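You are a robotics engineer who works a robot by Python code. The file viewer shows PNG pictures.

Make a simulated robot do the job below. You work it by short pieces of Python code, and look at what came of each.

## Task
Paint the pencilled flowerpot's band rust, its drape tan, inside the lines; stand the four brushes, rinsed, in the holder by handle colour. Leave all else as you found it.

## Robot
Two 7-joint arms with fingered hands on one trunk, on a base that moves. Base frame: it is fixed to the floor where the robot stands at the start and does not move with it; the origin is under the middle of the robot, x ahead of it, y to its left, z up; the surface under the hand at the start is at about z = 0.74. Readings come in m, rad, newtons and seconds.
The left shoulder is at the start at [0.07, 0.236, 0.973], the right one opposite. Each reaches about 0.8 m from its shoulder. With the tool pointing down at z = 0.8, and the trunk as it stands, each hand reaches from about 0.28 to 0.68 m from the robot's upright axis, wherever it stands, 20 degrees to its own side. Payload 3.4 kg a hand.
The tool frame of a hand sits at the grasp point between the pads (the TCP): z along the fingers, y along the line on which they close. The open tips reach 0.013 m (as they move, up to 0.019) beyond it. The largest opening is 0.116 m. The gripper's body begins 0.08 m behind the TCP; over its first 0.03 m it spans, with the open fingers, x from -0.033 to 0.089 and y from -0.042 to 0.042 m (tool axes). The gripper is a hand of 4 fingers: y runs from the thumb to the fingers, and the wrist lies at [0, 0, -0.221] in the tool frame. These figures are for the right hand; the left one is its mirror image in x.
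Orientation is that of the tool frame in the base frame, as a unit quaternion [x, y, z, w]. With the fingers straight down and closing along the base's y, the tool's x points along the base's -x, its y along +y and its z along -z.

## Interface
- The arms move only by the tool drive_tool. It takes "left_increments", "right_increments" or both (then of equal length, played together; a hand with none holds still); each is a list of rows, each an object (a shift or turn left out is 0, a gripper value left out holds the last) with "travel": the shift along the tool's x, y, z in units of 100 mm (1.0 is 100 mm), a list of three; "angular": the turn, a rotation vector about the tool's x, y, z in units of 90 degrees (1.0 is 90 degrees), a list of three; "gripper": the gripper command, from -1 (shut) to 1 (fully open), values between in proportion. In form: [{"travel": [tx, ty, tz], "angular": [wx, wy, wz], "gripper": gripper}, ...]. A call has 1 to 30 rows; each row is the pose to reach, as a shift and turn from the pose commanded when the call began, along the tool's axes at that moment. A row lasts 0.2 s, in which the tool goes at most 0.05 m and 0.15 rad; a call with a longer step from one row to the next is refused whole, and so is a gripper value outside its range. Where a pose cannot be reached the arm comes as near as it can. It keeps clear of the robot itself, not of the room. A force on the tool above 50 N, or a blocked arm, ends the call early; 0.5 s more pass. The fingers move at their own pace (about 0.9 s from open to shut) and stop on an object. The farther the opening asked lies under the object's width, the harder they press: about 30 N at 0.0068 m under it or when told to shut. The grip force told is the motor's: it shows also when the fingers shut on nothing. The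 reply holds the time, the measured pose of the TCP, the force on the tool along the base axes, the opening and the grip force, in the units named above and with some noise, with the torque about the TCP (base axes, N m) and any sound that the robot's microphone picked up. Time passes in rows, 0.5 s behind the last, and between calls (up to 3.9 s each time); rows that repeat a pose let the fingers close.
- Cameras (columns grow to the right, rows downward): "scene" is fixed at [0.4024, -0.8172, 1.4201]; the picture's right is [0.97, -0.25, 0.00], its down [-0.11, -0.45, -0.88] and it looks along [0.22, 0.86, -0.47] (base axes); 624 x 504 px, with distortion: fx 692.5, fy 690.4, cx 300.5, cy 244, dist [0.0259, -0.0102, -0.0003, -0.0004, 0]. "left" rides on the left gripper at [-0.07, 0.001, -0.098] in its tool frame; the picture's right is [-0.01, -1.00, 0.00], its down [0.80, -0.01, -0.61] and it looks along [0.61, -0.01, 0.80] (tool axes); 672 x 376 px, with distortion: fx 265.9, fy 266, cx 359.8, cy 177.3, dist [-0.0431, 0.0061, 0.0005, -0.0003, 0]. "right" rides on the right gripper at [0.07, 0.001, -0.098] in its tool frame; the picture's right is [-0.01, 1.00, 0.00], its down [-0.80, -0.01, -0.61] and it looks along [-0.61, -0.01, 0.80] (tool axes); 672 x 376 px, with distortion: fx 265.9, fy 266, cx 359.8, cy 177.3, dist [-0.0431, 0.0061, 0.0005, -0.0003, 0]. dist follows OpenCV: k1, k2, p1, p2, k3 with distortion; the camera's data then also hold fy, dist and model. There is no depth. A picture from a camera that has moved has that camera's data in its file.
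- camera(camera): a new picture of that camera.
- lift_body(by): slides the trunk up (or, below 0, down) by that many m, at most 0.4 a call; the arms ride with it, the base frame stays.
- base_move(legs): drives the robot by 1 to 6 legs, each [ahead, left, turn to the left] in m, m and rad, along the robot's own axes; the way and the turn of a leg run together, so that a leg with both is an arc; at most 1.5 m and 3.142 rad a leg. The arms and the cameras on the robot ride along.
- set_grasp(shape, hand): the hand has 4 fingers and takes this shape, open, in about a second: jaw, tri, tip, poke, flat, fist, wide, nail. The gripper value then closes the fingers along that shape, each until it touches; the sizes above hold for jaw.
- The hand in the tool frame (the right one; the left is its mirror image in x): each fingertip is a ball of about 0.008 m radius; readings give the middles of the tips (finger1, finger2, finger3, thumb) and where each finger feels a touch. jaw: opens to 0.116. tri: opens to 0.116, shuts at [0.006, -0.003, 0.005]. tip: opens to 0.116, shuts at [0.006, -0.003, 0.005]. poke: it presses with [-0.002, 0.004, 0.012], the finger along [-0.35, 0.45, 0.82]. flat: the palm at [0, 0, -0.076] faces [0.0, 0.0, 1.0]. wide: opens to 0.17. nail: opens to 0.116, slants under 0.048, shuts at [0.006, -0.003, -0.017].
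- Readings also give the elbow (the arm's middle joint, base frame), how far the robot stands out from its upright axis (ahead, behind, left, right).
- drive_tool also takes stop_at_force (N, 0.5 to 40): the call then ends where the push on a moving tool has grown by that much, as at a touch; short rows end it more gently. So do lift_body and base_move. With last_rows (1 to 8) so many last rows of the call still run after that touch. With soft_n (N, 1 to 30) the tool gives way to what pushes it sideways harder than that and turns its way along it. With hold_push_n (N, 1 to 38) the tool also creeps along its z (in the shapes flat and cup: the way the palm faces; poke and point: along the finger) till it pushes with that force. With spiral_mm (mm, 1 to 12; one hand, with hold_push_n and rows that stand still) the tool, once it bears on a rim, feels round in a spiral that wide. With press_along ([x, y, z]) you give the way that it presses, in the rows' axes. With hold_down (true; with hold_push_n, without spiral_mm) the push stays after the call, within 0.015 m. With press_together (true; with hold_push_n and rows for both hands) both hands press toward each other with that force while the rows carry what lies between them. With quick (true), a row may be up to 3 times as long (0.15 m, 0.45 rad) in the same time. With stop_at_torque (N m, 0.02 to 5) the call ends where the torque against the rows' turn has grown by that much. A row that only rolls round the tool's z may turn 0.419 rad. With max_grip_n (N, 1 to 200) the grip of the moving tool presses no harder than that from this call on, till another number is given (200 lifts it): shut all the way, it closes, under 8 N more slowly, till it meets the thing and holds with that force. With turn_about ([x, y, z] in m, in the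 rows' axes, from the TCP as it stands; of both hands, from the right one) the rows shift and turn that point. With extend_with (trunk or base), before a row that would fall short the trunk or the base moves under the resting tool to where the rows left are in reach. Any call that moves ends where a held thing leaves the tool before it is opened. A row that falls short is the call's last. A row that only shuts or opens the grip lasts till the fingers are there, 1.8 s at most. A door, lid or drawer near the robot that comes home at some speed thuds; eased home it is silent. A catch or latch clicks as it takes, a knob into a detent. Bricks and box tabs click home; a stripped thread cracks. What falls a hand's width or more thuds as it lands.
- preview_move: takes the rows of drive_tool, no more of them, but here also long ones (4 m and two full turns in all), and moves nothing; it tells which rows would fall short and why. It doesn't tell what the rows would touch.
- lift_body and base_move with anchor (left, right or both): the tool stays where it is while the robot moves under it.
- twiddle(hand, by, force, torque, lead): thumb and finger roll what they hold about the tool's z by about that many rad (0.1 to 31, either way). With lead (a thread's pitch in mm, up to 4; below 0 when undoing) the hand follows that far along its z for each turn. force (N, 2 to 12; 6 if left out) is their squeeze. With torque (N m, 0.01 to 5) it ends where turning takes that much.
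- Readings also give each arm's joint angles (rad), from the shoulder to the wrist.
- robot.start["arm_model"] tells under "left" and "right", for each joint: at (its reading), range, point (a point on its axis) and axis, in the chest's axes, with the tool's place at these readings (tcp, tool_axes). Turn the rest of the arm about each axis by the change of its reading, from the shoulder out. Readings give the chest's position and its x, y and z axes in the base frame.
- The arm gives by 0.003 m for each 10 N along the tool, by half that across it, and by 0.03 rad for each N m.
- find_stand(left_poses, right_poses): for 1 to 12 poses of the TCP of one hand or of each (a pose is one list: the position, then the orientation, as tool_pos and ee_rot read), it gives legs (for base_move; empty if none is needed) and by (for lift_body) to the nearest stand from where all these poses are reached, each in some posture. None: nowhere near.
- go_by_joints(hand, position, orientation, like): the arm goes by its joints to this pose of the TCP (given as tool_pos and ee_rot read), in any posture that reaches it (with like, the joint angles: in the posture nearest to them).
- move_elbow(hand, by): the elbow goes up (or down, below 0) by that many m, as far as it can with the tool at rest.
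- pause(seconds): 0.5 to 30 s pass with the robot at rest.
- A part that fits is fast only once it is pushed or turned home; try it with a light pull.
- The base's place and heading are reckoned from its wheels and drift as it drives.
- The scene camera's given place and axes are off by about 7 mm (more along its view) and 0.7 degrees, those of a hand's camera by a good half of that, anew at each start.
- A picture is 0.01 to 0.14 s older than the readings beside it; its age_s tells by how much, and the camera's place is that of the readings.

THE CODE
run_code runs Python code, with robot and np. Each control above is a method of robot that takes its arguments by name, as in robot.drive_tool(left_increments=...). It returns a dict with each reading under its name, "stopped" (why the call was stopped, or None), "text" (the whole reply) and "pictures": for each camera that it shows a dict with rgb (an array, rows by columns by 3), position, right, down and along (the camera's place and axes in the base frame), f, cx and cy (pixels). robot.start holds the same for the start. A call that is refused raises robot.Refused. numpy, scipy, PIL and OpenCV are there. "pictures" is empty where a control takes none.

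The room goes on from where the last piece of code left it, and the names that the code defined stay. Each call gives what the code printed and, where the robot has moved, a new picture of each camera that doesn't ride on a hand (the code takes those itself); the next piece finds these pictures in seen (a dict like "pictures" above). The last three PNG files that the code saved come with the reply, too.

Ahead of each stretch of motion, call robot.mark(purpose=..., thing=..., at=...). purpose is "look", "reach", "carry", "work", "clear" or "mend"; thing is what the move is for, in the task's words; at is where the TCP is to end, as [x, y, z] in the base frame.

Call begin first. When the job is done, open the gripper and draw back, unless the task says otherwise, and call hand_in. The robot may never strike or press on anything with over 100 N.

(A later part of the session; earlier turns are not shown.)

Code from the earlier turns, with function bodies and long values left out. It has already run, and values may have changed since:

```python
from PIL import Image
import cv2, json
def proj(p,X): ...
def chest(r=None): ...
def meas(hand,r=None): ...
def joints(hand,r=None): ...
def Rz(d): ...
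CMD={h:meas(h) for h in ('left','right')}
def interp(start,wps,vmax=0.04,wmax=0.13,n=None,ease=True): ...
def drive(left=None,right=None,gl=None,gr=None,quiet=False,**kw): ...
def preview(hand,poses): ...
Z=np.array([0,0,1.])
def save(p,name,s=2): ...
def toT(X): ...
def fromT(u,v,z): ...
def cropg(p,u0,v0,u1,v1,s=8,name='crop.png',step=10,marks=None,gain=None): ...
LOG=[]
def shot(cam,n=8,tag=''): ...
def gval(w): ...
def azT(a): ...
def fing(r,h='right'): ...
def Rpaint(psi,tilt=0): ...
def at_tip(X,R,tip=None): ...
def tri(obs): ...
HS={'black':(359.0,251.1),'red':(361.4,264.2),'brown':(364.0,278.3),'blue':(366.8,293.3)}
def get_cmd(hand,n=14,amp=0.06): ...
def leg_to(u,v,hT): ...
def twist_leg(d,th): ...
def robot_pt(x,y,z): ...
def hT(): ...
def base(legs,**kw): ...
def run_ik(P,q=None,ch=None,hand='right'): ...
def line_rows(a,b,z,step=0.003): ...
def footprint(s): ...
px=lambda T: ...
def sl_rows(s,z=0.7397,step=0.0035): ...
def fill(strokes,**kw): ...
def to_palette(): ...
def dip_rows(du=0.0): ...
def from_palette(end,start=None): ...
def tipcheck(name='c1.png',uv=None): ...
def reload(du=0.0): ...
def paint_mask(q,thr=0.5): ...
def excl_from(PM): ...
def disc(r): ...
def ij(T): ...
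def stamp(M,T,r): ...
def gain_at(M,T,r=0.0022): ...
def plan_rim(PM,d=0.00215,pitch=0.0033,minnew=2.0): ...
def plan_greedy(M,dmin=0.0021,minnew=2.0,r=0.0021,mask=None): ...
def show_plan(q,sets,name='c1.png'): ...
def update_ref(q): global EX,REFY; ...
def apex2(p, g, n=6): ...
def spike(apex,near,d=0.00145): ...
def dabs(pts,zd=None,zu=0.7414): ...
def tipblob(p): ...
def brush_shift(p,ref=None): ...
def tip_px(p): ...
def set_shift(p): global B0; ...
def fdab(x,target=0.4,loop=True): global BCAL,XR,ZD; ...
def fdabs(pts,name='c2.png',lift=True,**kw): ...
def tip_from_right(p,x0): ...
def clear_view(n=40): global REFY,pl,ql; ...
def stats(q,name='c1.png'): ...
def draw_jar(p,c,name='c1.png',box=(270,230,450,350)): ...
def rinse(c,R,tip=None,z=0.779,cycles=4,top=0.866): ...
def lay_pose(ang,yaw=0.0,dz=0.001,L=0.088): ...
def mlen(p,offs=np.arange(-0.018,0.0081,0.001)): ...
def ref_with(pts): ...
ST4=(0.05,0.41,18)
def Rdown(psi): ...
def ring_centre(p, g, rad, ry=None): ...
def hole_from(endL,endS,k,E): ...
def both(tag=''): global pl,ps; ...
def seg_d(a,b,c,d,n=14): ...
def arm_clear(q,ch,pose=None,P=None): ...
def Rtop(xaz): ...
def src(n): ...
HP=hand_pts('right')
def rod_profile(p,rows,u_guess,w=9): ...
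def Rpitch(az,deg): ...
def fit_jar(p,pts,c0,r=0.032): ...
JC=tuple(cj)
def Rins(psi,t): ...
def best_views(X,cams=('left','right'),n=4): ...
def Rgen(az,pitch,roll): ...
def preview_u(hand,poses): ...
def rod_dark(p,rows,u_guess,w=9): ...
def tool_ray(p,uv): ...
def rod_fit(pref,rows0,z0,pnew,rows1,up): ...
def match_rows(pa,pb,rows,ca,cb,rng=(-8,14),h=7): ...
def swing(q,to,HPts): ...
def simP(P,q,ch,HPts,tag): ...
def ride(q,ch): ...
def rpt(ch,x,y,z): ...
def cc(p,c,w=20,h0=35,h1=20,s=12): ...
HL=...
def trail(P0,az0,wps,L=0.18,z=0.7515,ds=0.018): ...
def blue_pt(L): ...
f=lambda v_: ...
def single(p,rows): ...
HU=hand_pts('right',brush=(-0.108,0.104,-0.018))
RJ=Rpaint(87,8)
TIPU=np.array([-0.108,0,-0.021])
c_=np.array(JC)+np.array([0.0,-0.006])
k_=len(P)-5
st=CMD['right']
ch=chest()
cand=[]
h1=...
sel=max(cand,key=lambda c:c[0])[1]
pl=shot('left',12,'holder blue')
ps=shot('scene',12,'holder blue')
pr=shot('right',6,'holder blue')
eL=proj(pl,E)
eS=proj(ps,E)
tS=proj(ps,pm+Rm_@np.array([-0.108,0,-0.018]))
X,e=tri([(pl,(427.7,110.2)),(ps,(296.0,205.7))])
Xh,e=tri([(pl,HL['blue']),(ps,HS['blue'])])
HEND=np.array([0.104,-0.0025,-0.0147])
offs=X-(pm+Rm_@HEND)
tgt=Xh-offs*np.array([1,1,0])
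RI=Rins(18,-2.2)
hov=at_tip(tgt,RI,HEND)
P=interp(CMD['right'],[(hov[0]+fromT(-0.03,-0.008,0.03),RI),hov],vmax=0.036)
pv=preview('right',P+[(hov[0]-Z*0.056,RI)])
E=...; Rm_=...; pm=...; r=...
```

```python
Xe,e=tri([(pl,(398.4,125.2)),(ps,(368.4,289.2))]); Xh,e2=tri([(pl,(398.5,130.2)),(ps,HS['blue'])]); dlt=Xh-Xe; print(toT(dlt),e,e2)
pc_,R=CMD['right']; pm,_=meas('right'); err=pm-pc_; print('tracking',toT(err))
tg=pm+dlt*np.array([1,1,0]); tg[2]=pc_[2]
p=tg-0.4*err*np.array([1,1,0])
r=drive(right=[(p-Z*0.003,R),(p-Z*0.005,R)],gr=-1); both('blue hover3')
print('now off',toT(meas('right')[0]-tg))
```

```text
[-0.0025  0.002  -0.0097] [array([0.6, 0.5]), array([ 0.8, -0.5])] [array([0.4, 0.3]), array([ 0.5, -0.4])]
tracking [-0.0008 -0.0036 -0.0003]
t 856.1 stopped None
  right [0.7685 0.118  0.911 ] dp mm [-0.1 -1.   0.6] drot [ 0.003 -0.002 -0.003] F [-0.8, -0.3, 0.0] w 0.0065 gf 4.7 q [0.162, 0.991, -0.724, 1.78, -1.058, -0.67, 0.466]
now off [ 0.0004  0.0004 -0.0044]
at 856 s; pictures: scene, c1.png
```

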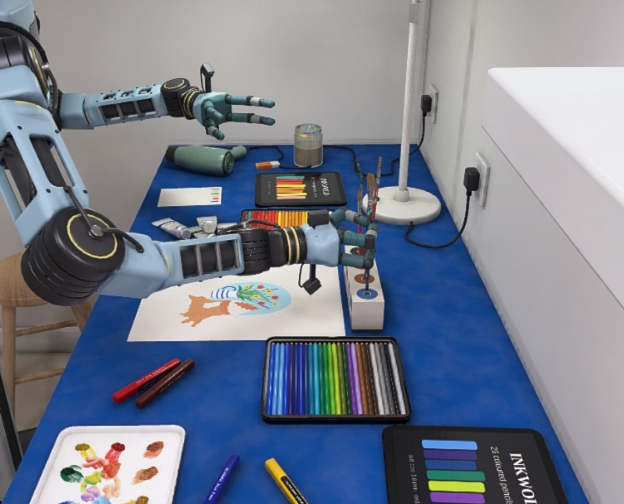

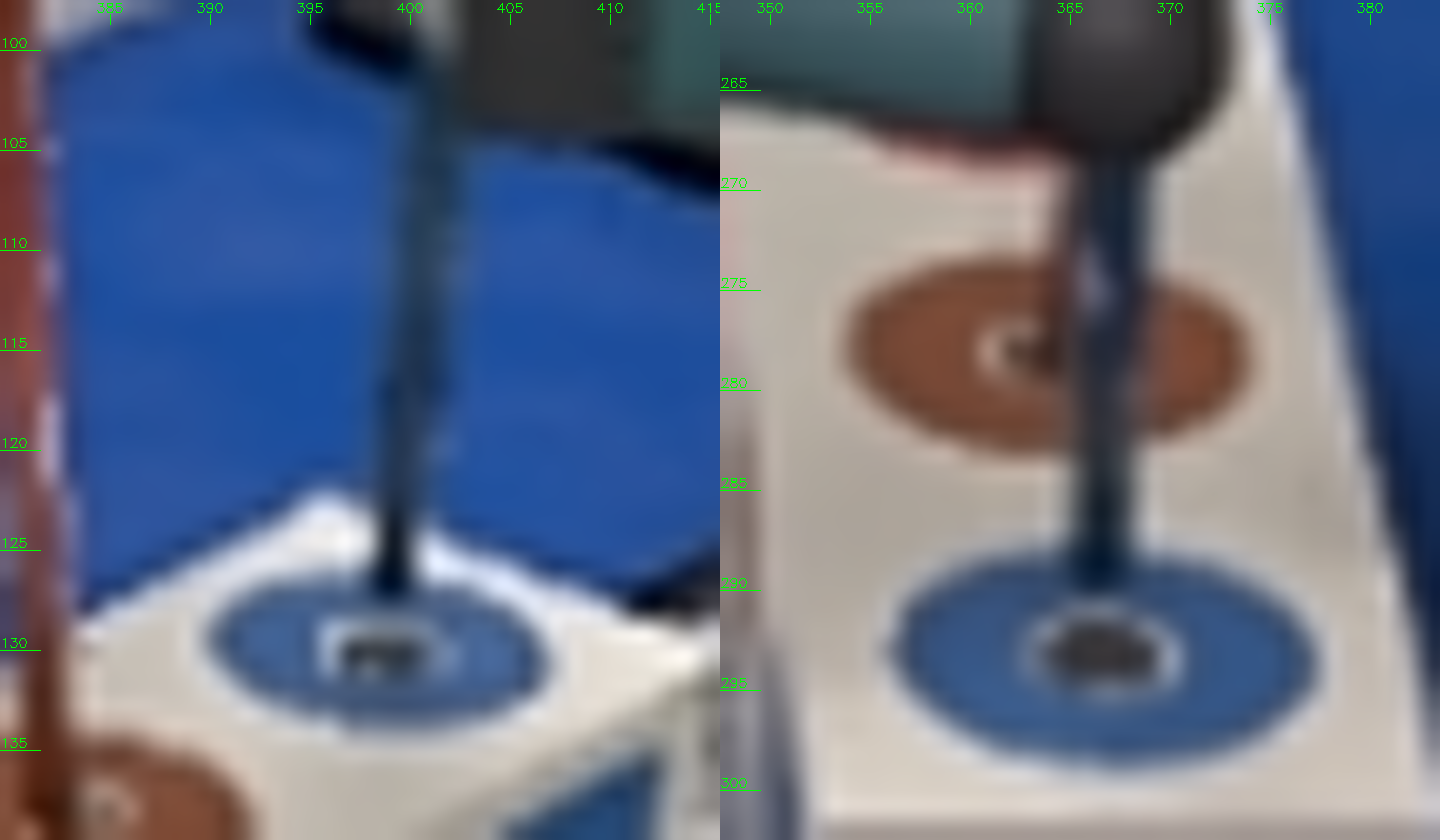

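```python
p,R=CMD['right']
P=[(p-Z*dz,R) for dz in (0.005,0.012,0.022,0.034,0.046,0.056)]
r=drive(right=P,gr=-1,stop_at_force=3); fing(r)
pl=shot('left',12,'blue in'); ps=shot('scene',12,'blue in'); pr=shot('right',8,'blue in'); save(pr,'r.png'); cropg(ps,320,150,410,335,s=6,name='c1.png',step=0); cropg(pl,330,40,450,180,s=7,name='c2.png',step=0)
```

```text
t 858.9 stopped None
  right [0.7701 0.1191 0.8555] dp mm [1.5 0.1 1.1] drot [ 0.003 -0.     0.   ] F [0.9, -0.3, -0.5] w 0.0065 gf 5.3 q [0.164, 0.864, -0.768, 1.576, -1.309, -0.656, 0.661]
  w 0.0065 gf 5.3 meanF None 
  tips [[0.0195, 0.0101, -0.0172], [-0.0192, 0.0112, -0.0172], [-0.019, -0.0107, -0.0181], [0.0189, -0.0107, -0.0185]] 
  touch [[0.0185, 0.0048, -0.0178], [-0.0187, 0.0047, -0.0177], [-0.0177, -0.0043, -0.0193], [0.0184, -0.005, -0.0182]]
at 859 s; pictures: scene, r.png, c1.png, c2.png
```

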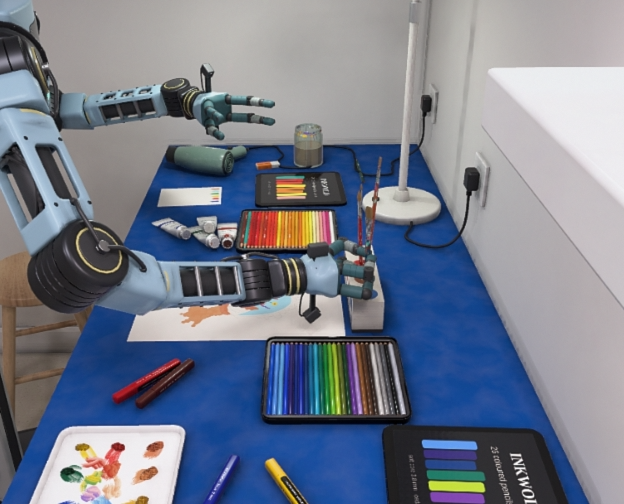

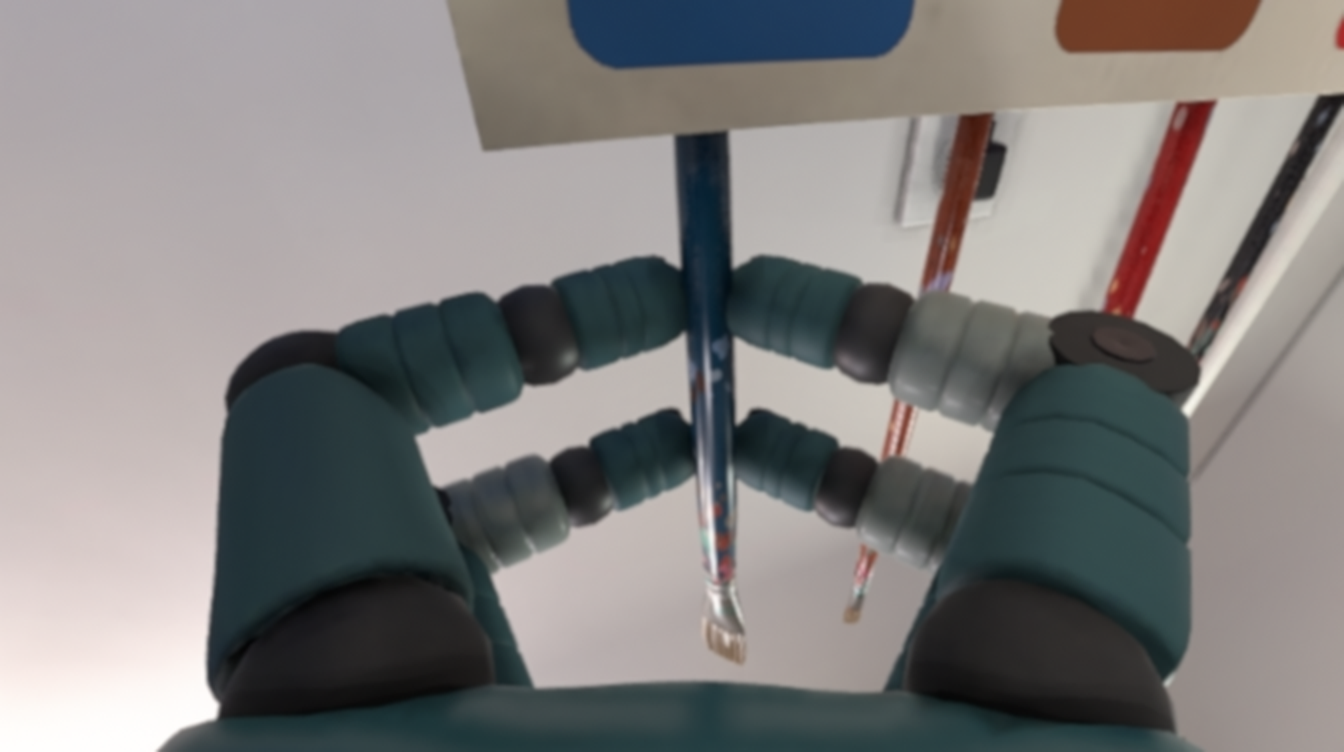

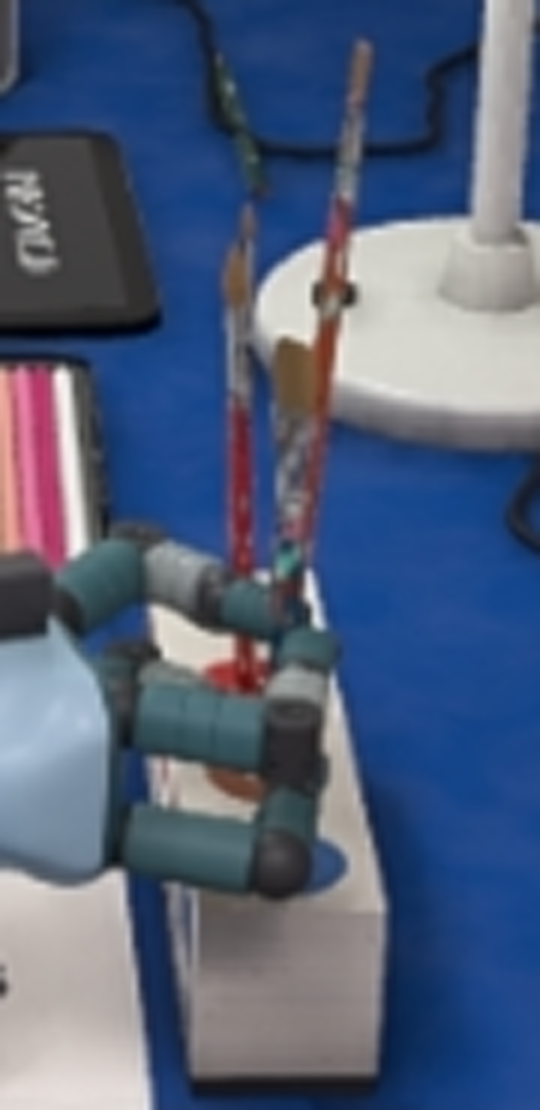

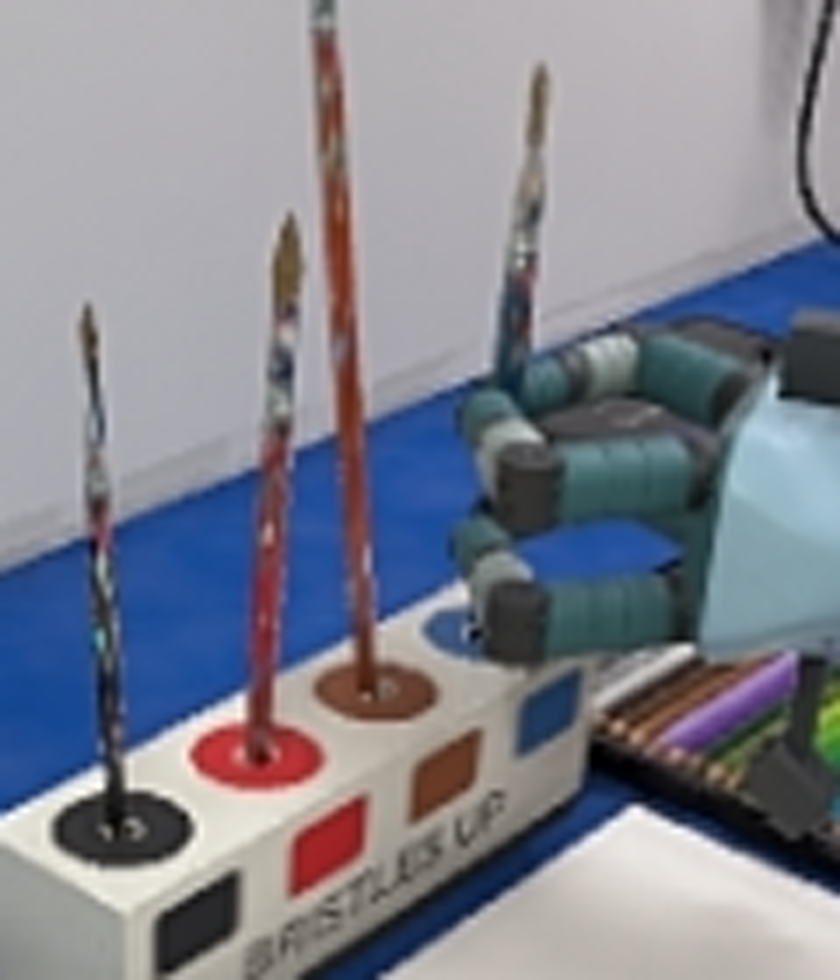

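```python
p,R=CMD['right']; back=fromT(0.565,0.26,0.98)
robot.mark(purpose='clear',thing='blue brush',at=back.round(3).tolist())
P=[(p,R)]*2+interp((p,R),[(p-azT(18)*0.04+Z*0.004,R),(p-azT(18)*0.09+Z*0.04,R),(back,Rins(12,-8))],vmax=0.034)
g=[gval(0.024) if np.linalg.norm((x[0]-p)[:2])<0.085 else 1.0 for x in P]; print(np.round(g,2),preview('right',P)[:30],run_ik(P))
r=drive(right=P+[P[-1]]*2,gr=g); fing(r); print(r['text'][-100:])
pl=shot('left',16,'final'); ps=shot('scene',16,'final'); save(pl,'l.png'); cropg(ps,320,140,420,340,s=5,name='c1.png',step=0); cropg(ps,120,255,350,350,s=6,name='c2.png',step=0)
```

```text
[-0.59 -0.59 -0.59 -0.59 -0.59  1.    1.    1.    1.    1.  ] every row is in reach
right fi (array([-0.7445,  1.4661, -0.1309,  2.4933, -0.8346, -1.1805,  0.3955]), 0.02, np.float64(0.0038), np.float64(0.55))
t 862.3 stopped None
  right [0.6138 0.1148 0.9794] dp mm [ 2.3  1.3 -0.6] drot [ 0.003 -0.001  0.007] F [0.0, 0.2, 0.2] w 0.1155 gf 0.0 q [-0.286, 1.576, -0.606, 2.508, -0.796, -1.241, 0.468]
  w 0.1155 gf 0.0 meanF [-0.46, -0.66, 0.32] 
  tips [[0.0181, 0.0655, 0.0048], [-0.0192, 0.065, 0.0053], [-0.0189, -0.0655, 0.0043], [0.018, -0.0658, 0.0048]] 
  touch None
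, 1.1888]
chest axes: [[0.9952, 0.0975, -0.0015], [-0.0975, 0.9952, 0.0004], [0.0015, -0.0003, 1.0]]
at 862 s; pictures: scene, l.png, c1.png, c2.png
```

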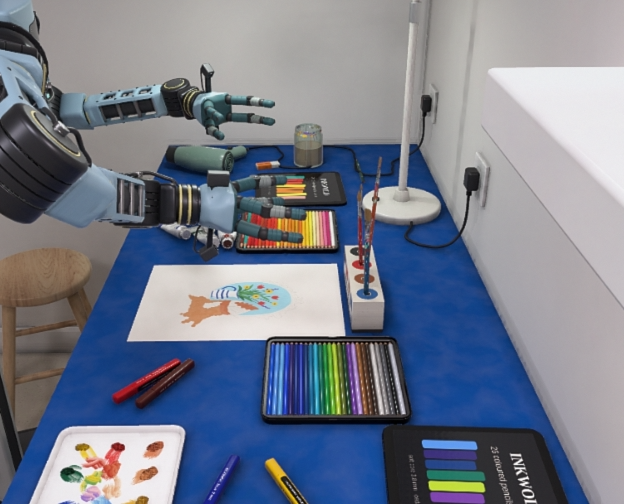

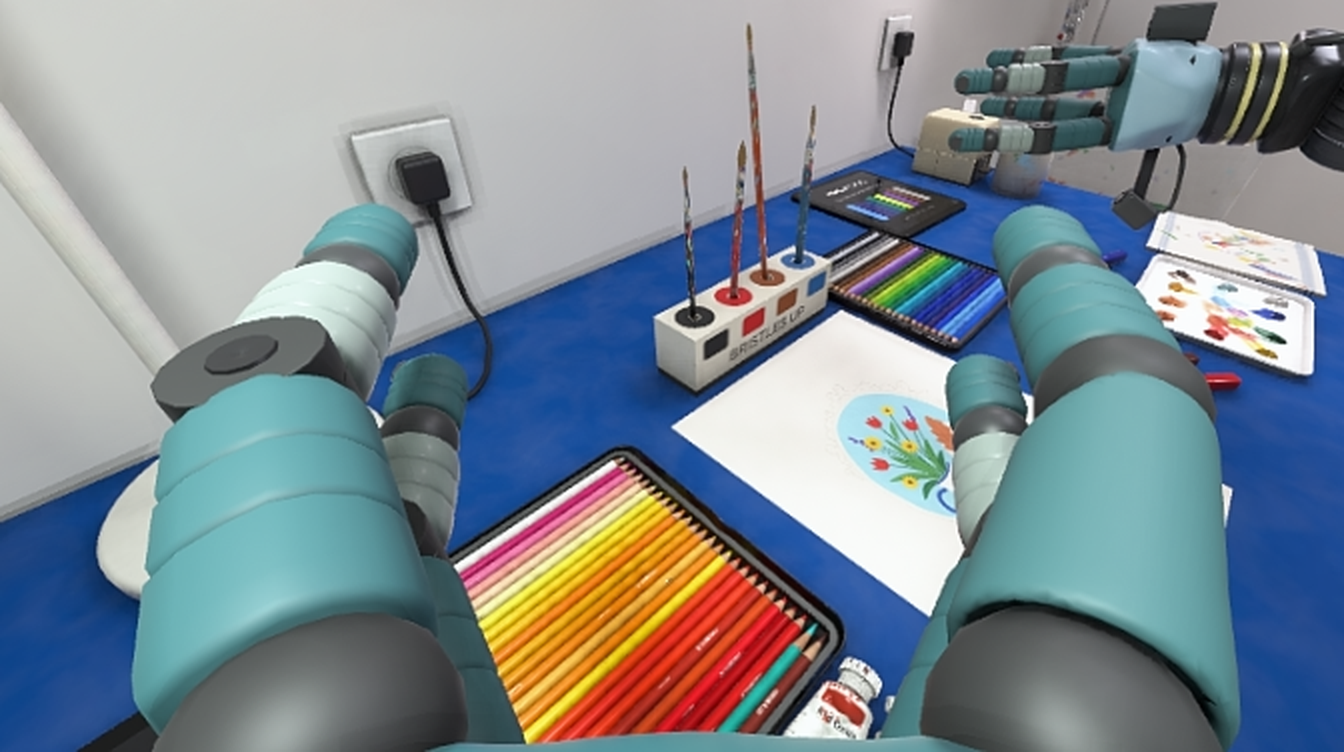

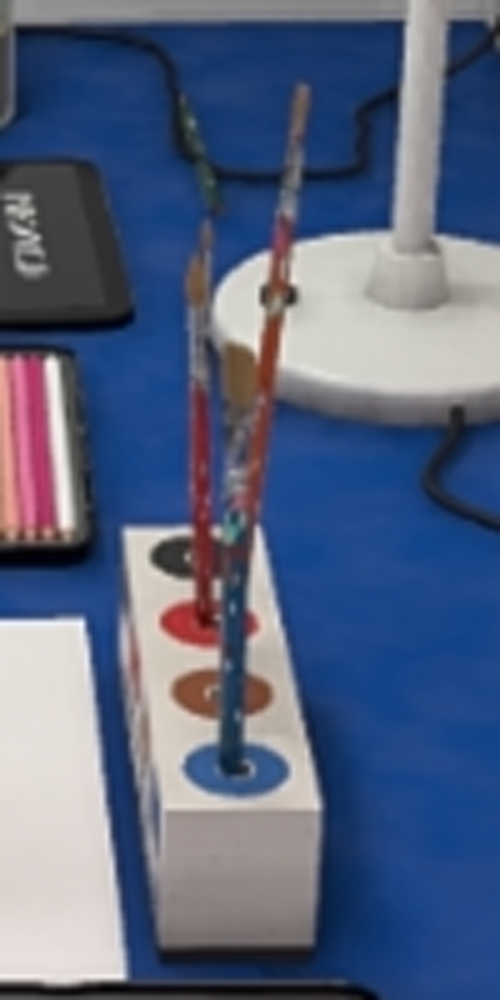

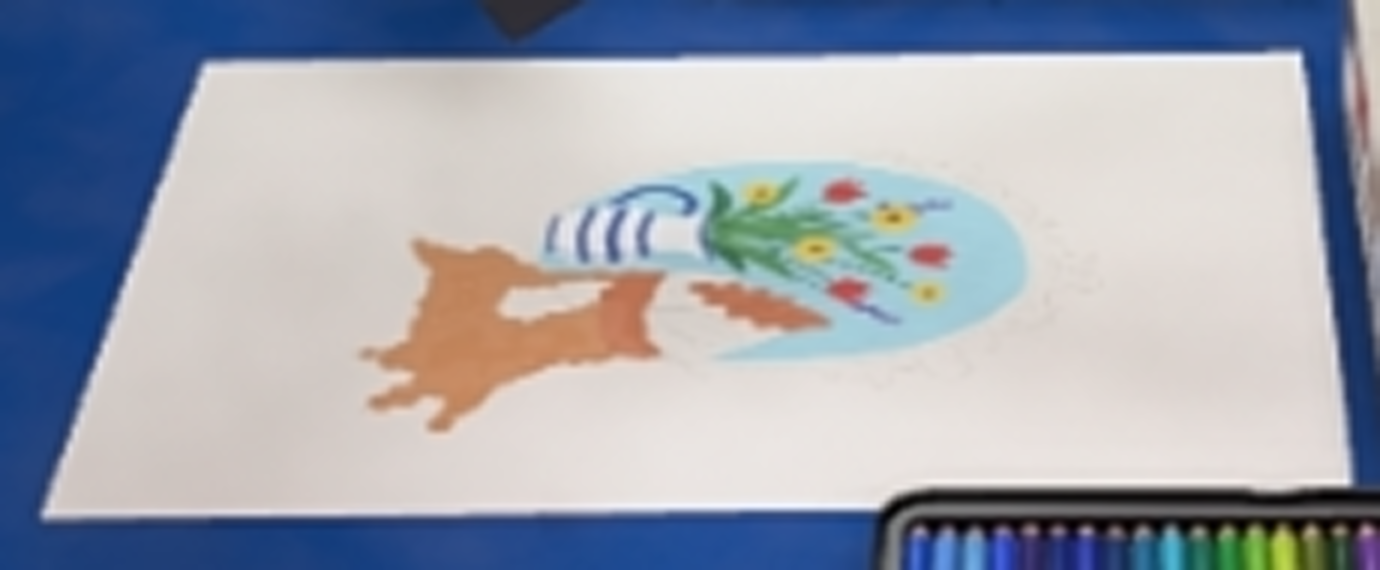

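```python
p0s=robot.start['pictures']['scene']
a=p0s['rgb']; b=ps['rgb']
Image.fromarray(np.hstack([cv2.resize(x,None,fx=1.5,fy=1.5,interpolation=cv2.INTER_CUBIC) for x in (a,b)])).save('c1.png')
Image.fromarray(np.vstack([cv2.resize(x[270:340,165:315],None,fx=8,fy=8,interpolation=cv2.INTER_CUBIC) for x in (a,b)])).save('c2.png')
for k,l_,s_,L in [('black',(342,82.5),(361.3,184.3),0.187),('red',(371.5,69.5),(359.3,190.5),0.199),('brown',(374.5,11),(380.3,156.5),0.275),('blue',(406.8,52),(367.7,208.5),0.212)]:
    X,e=tri([(pl,l_),(ps,s_)]); print(k,toT(X),'end z',round(X[2]-L,3))
cropg(shot('left',24),330,0,425,175,s=6,name='c3.png',step=0)
```

```text
black [0.7016 0.4583 0.9372] end z 0.75
red [0.6932 0.4042 0.9478] end z 0.749
brown [0.7214 0.3707 1.0226] end z 0.748
blue [0.6987 0.3063 0.9588] end z 0.747
at 862 s; pictures: c1.png, c2.png, c3.png
```

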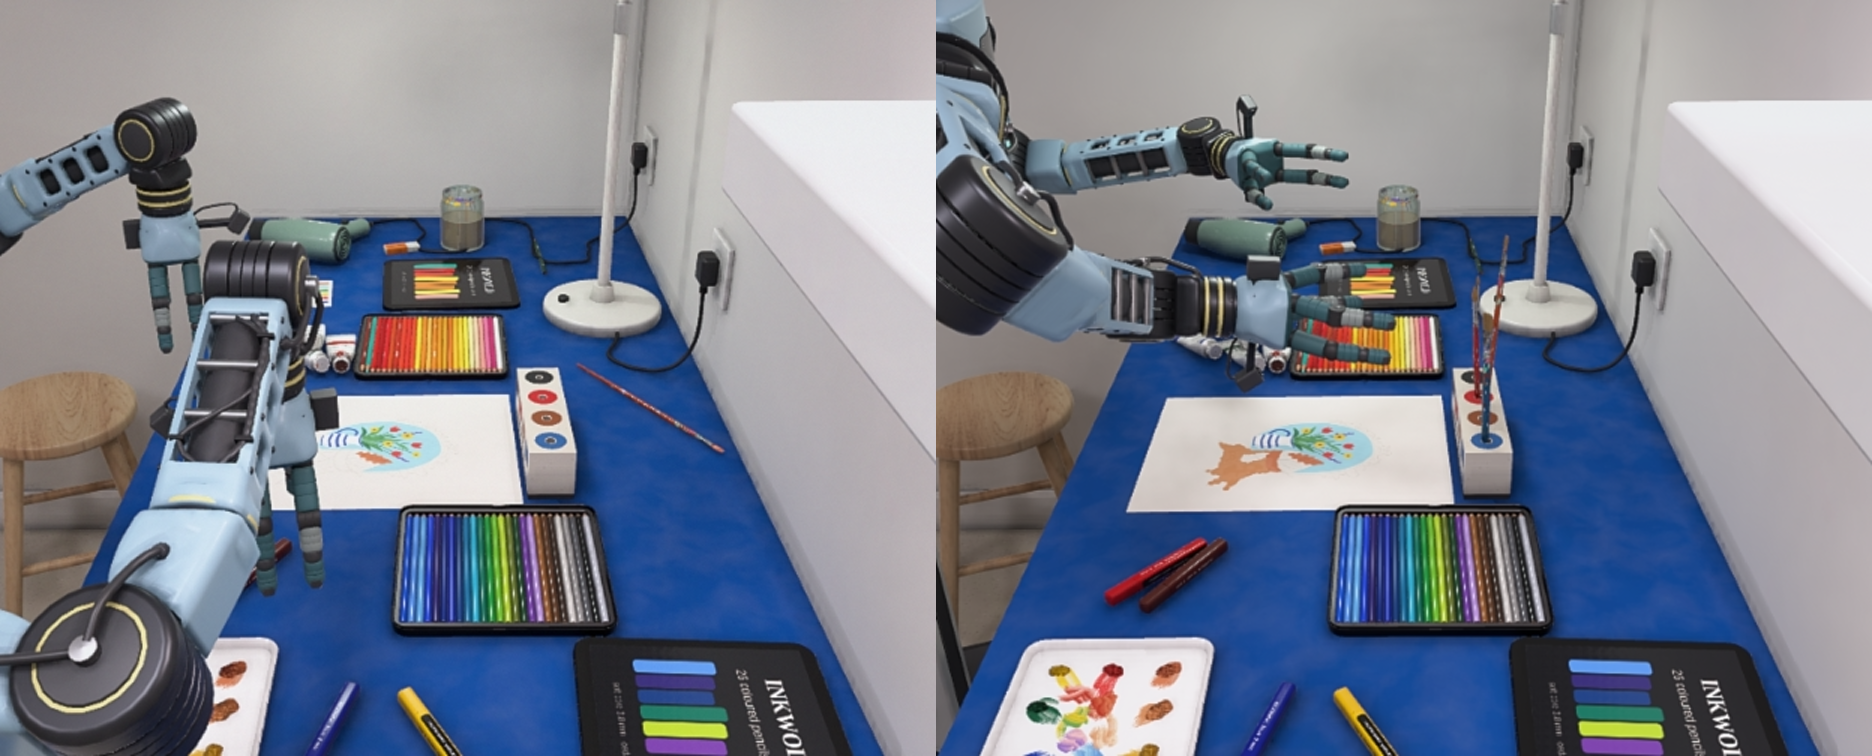

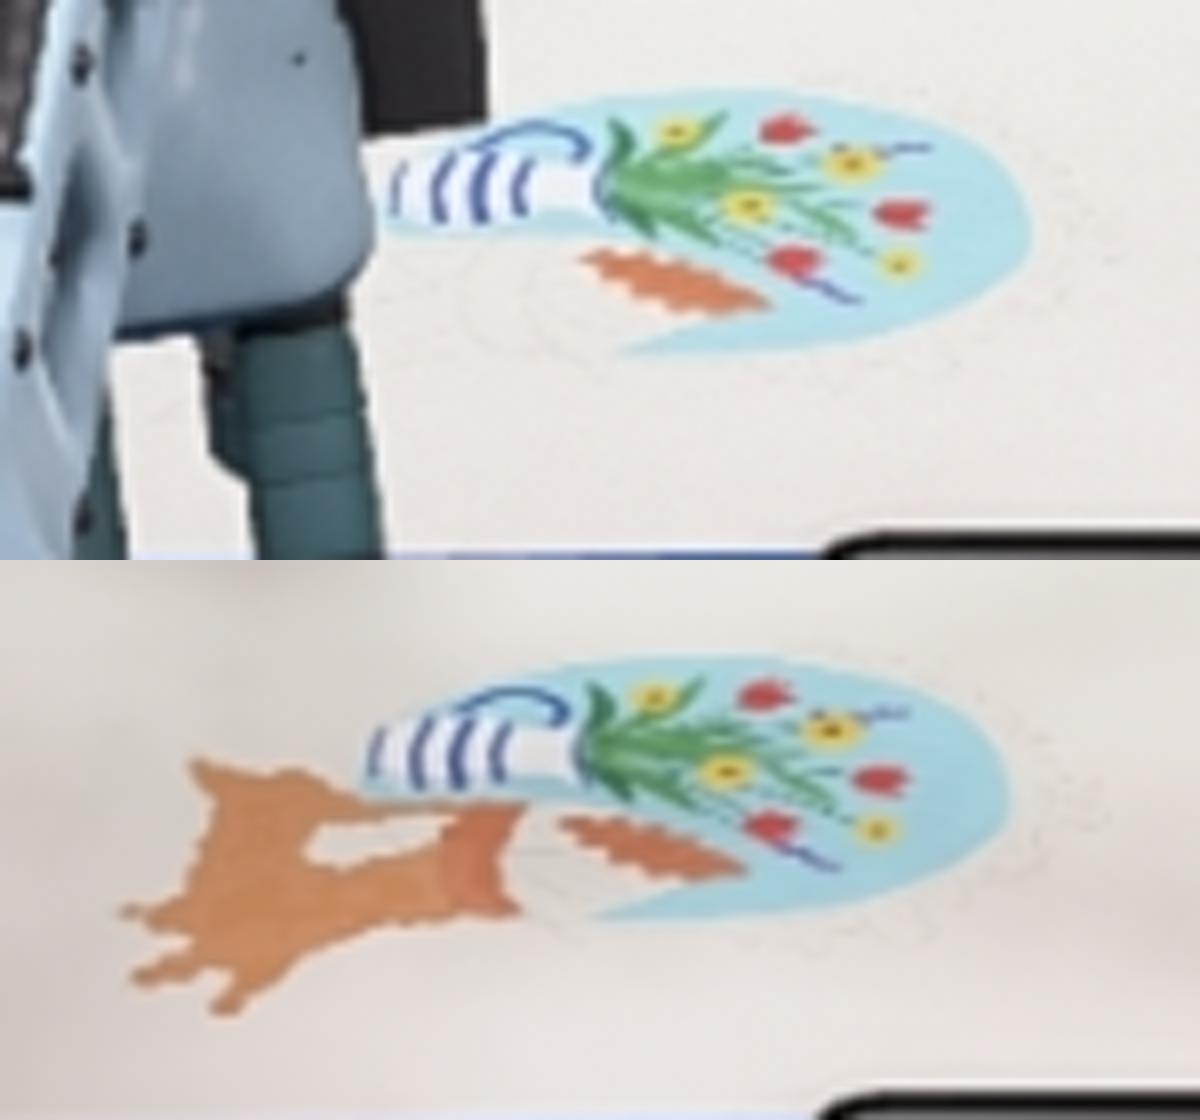

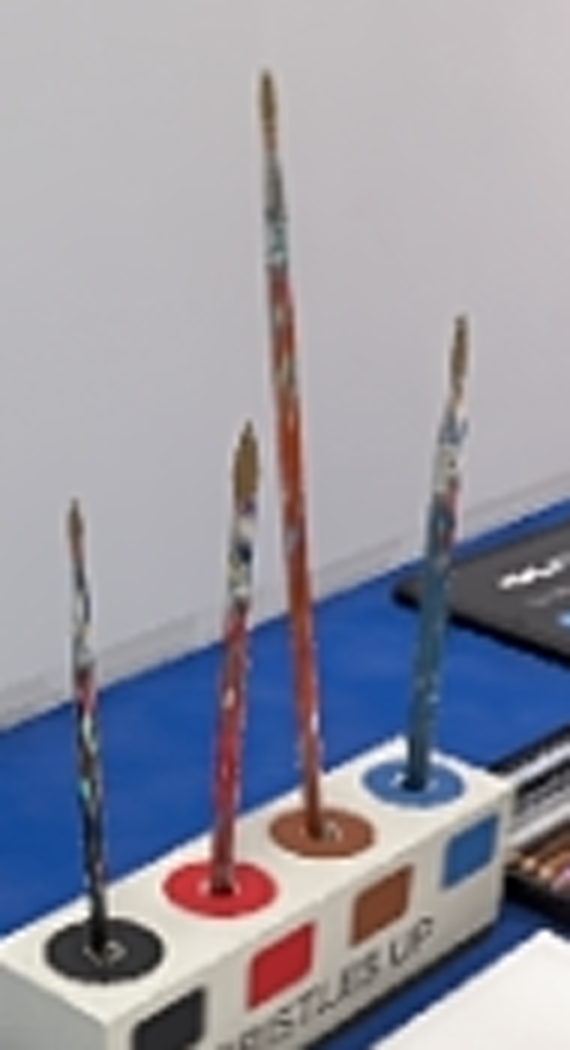

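```python
pl=shot('left',40,'final2'); ps=shot('scene',40,'final2')
def zoom(p,c,w=9,h0=4,h1=22,s=18): 
    a=np.clip(p['rgbf'][int(c[1])-h0:int(c[1])+h1,int(c[0])-w:int(c[0])+w],0,255).astype(np.uint8); return cv2.resize(a,None,fx=s,fy=s,interpolation=cv2.INTER_CUBIC)
A=np.hstack([zoom(pl,c) for c in [(342,82),(371,69),(375,11),(406,52)]]); B=np.hstack([zoom(ps,c) for c in [(361,184),(359,190),(380,156),(368,208)]])
Image.fromarray(np.vstack([A,B])).save('c1.png')
pbi=[p_ for p_ in LOG if p_['tag']=='blue in' and p_['cam']=='right'][-1]; pbh=[p_ for p_ in LOG if p_['tag']=='brown hover2' and p_['cam']=='right'][-1]; pbo=[p_ for p_ in LOG if p_['tag']=='brown hover' and p_['cam']=='right'][0]; pbr=[p_ for p_ in LOG if p_['tag']=='after rinse brown'][-1]
Image.fromarray(np.hstack([zoom(pbo,(360,310),12),zoom(pbr,(360,283),12),zoom(pbh,(357,278),12),zoom(pbi,(427,292),12)])).save('c2.png')
print([np.round(pl['rgbf'][r_,375]).astype(int).tolist() for r_ in range(13,28,2)])
```

```text
[[161, 152, 142], [139, 127, 112], [121, 107, 89], [123, 109, 92], [118, 103, 89], [125, 105, 95], [130, 117, 112], [117, 113, 111]]
at 862 s; pictures: c1.png, c2.png
```

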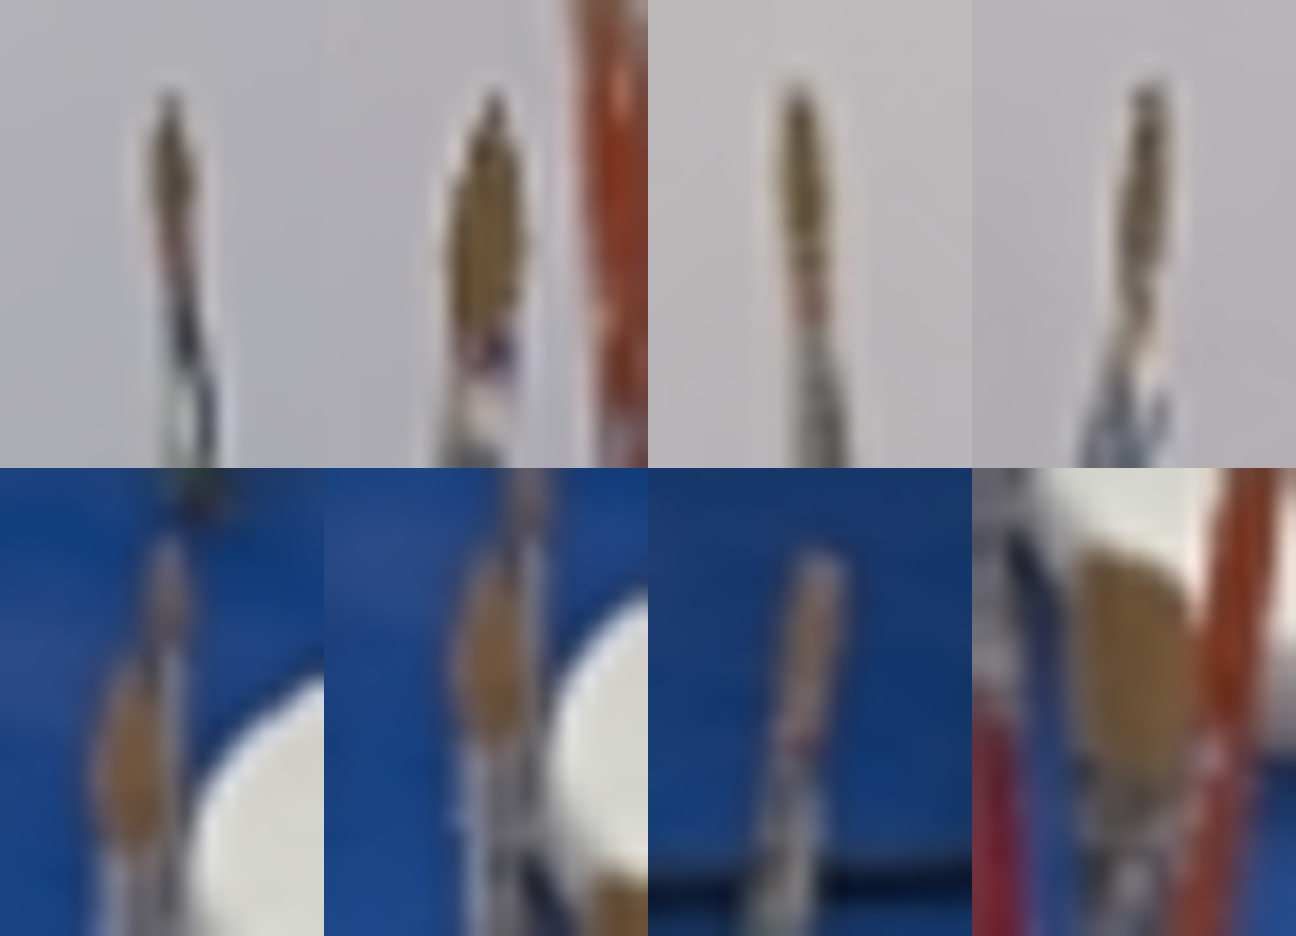

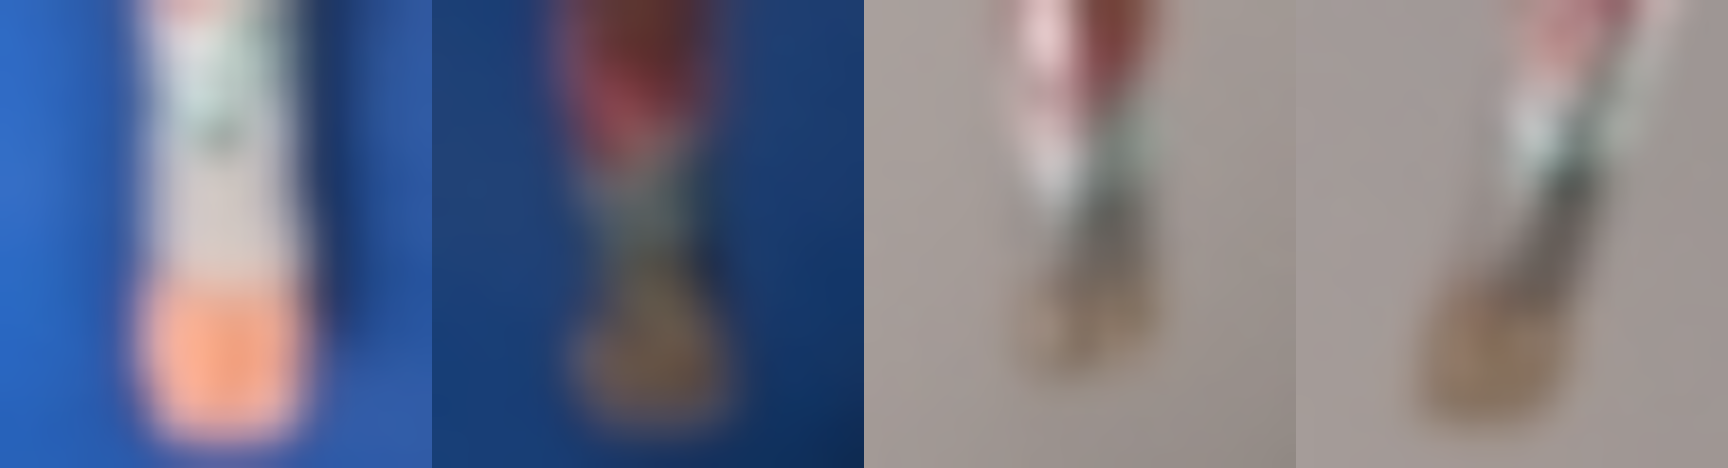

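Request:
hand_in()

```text
Handed in.
```

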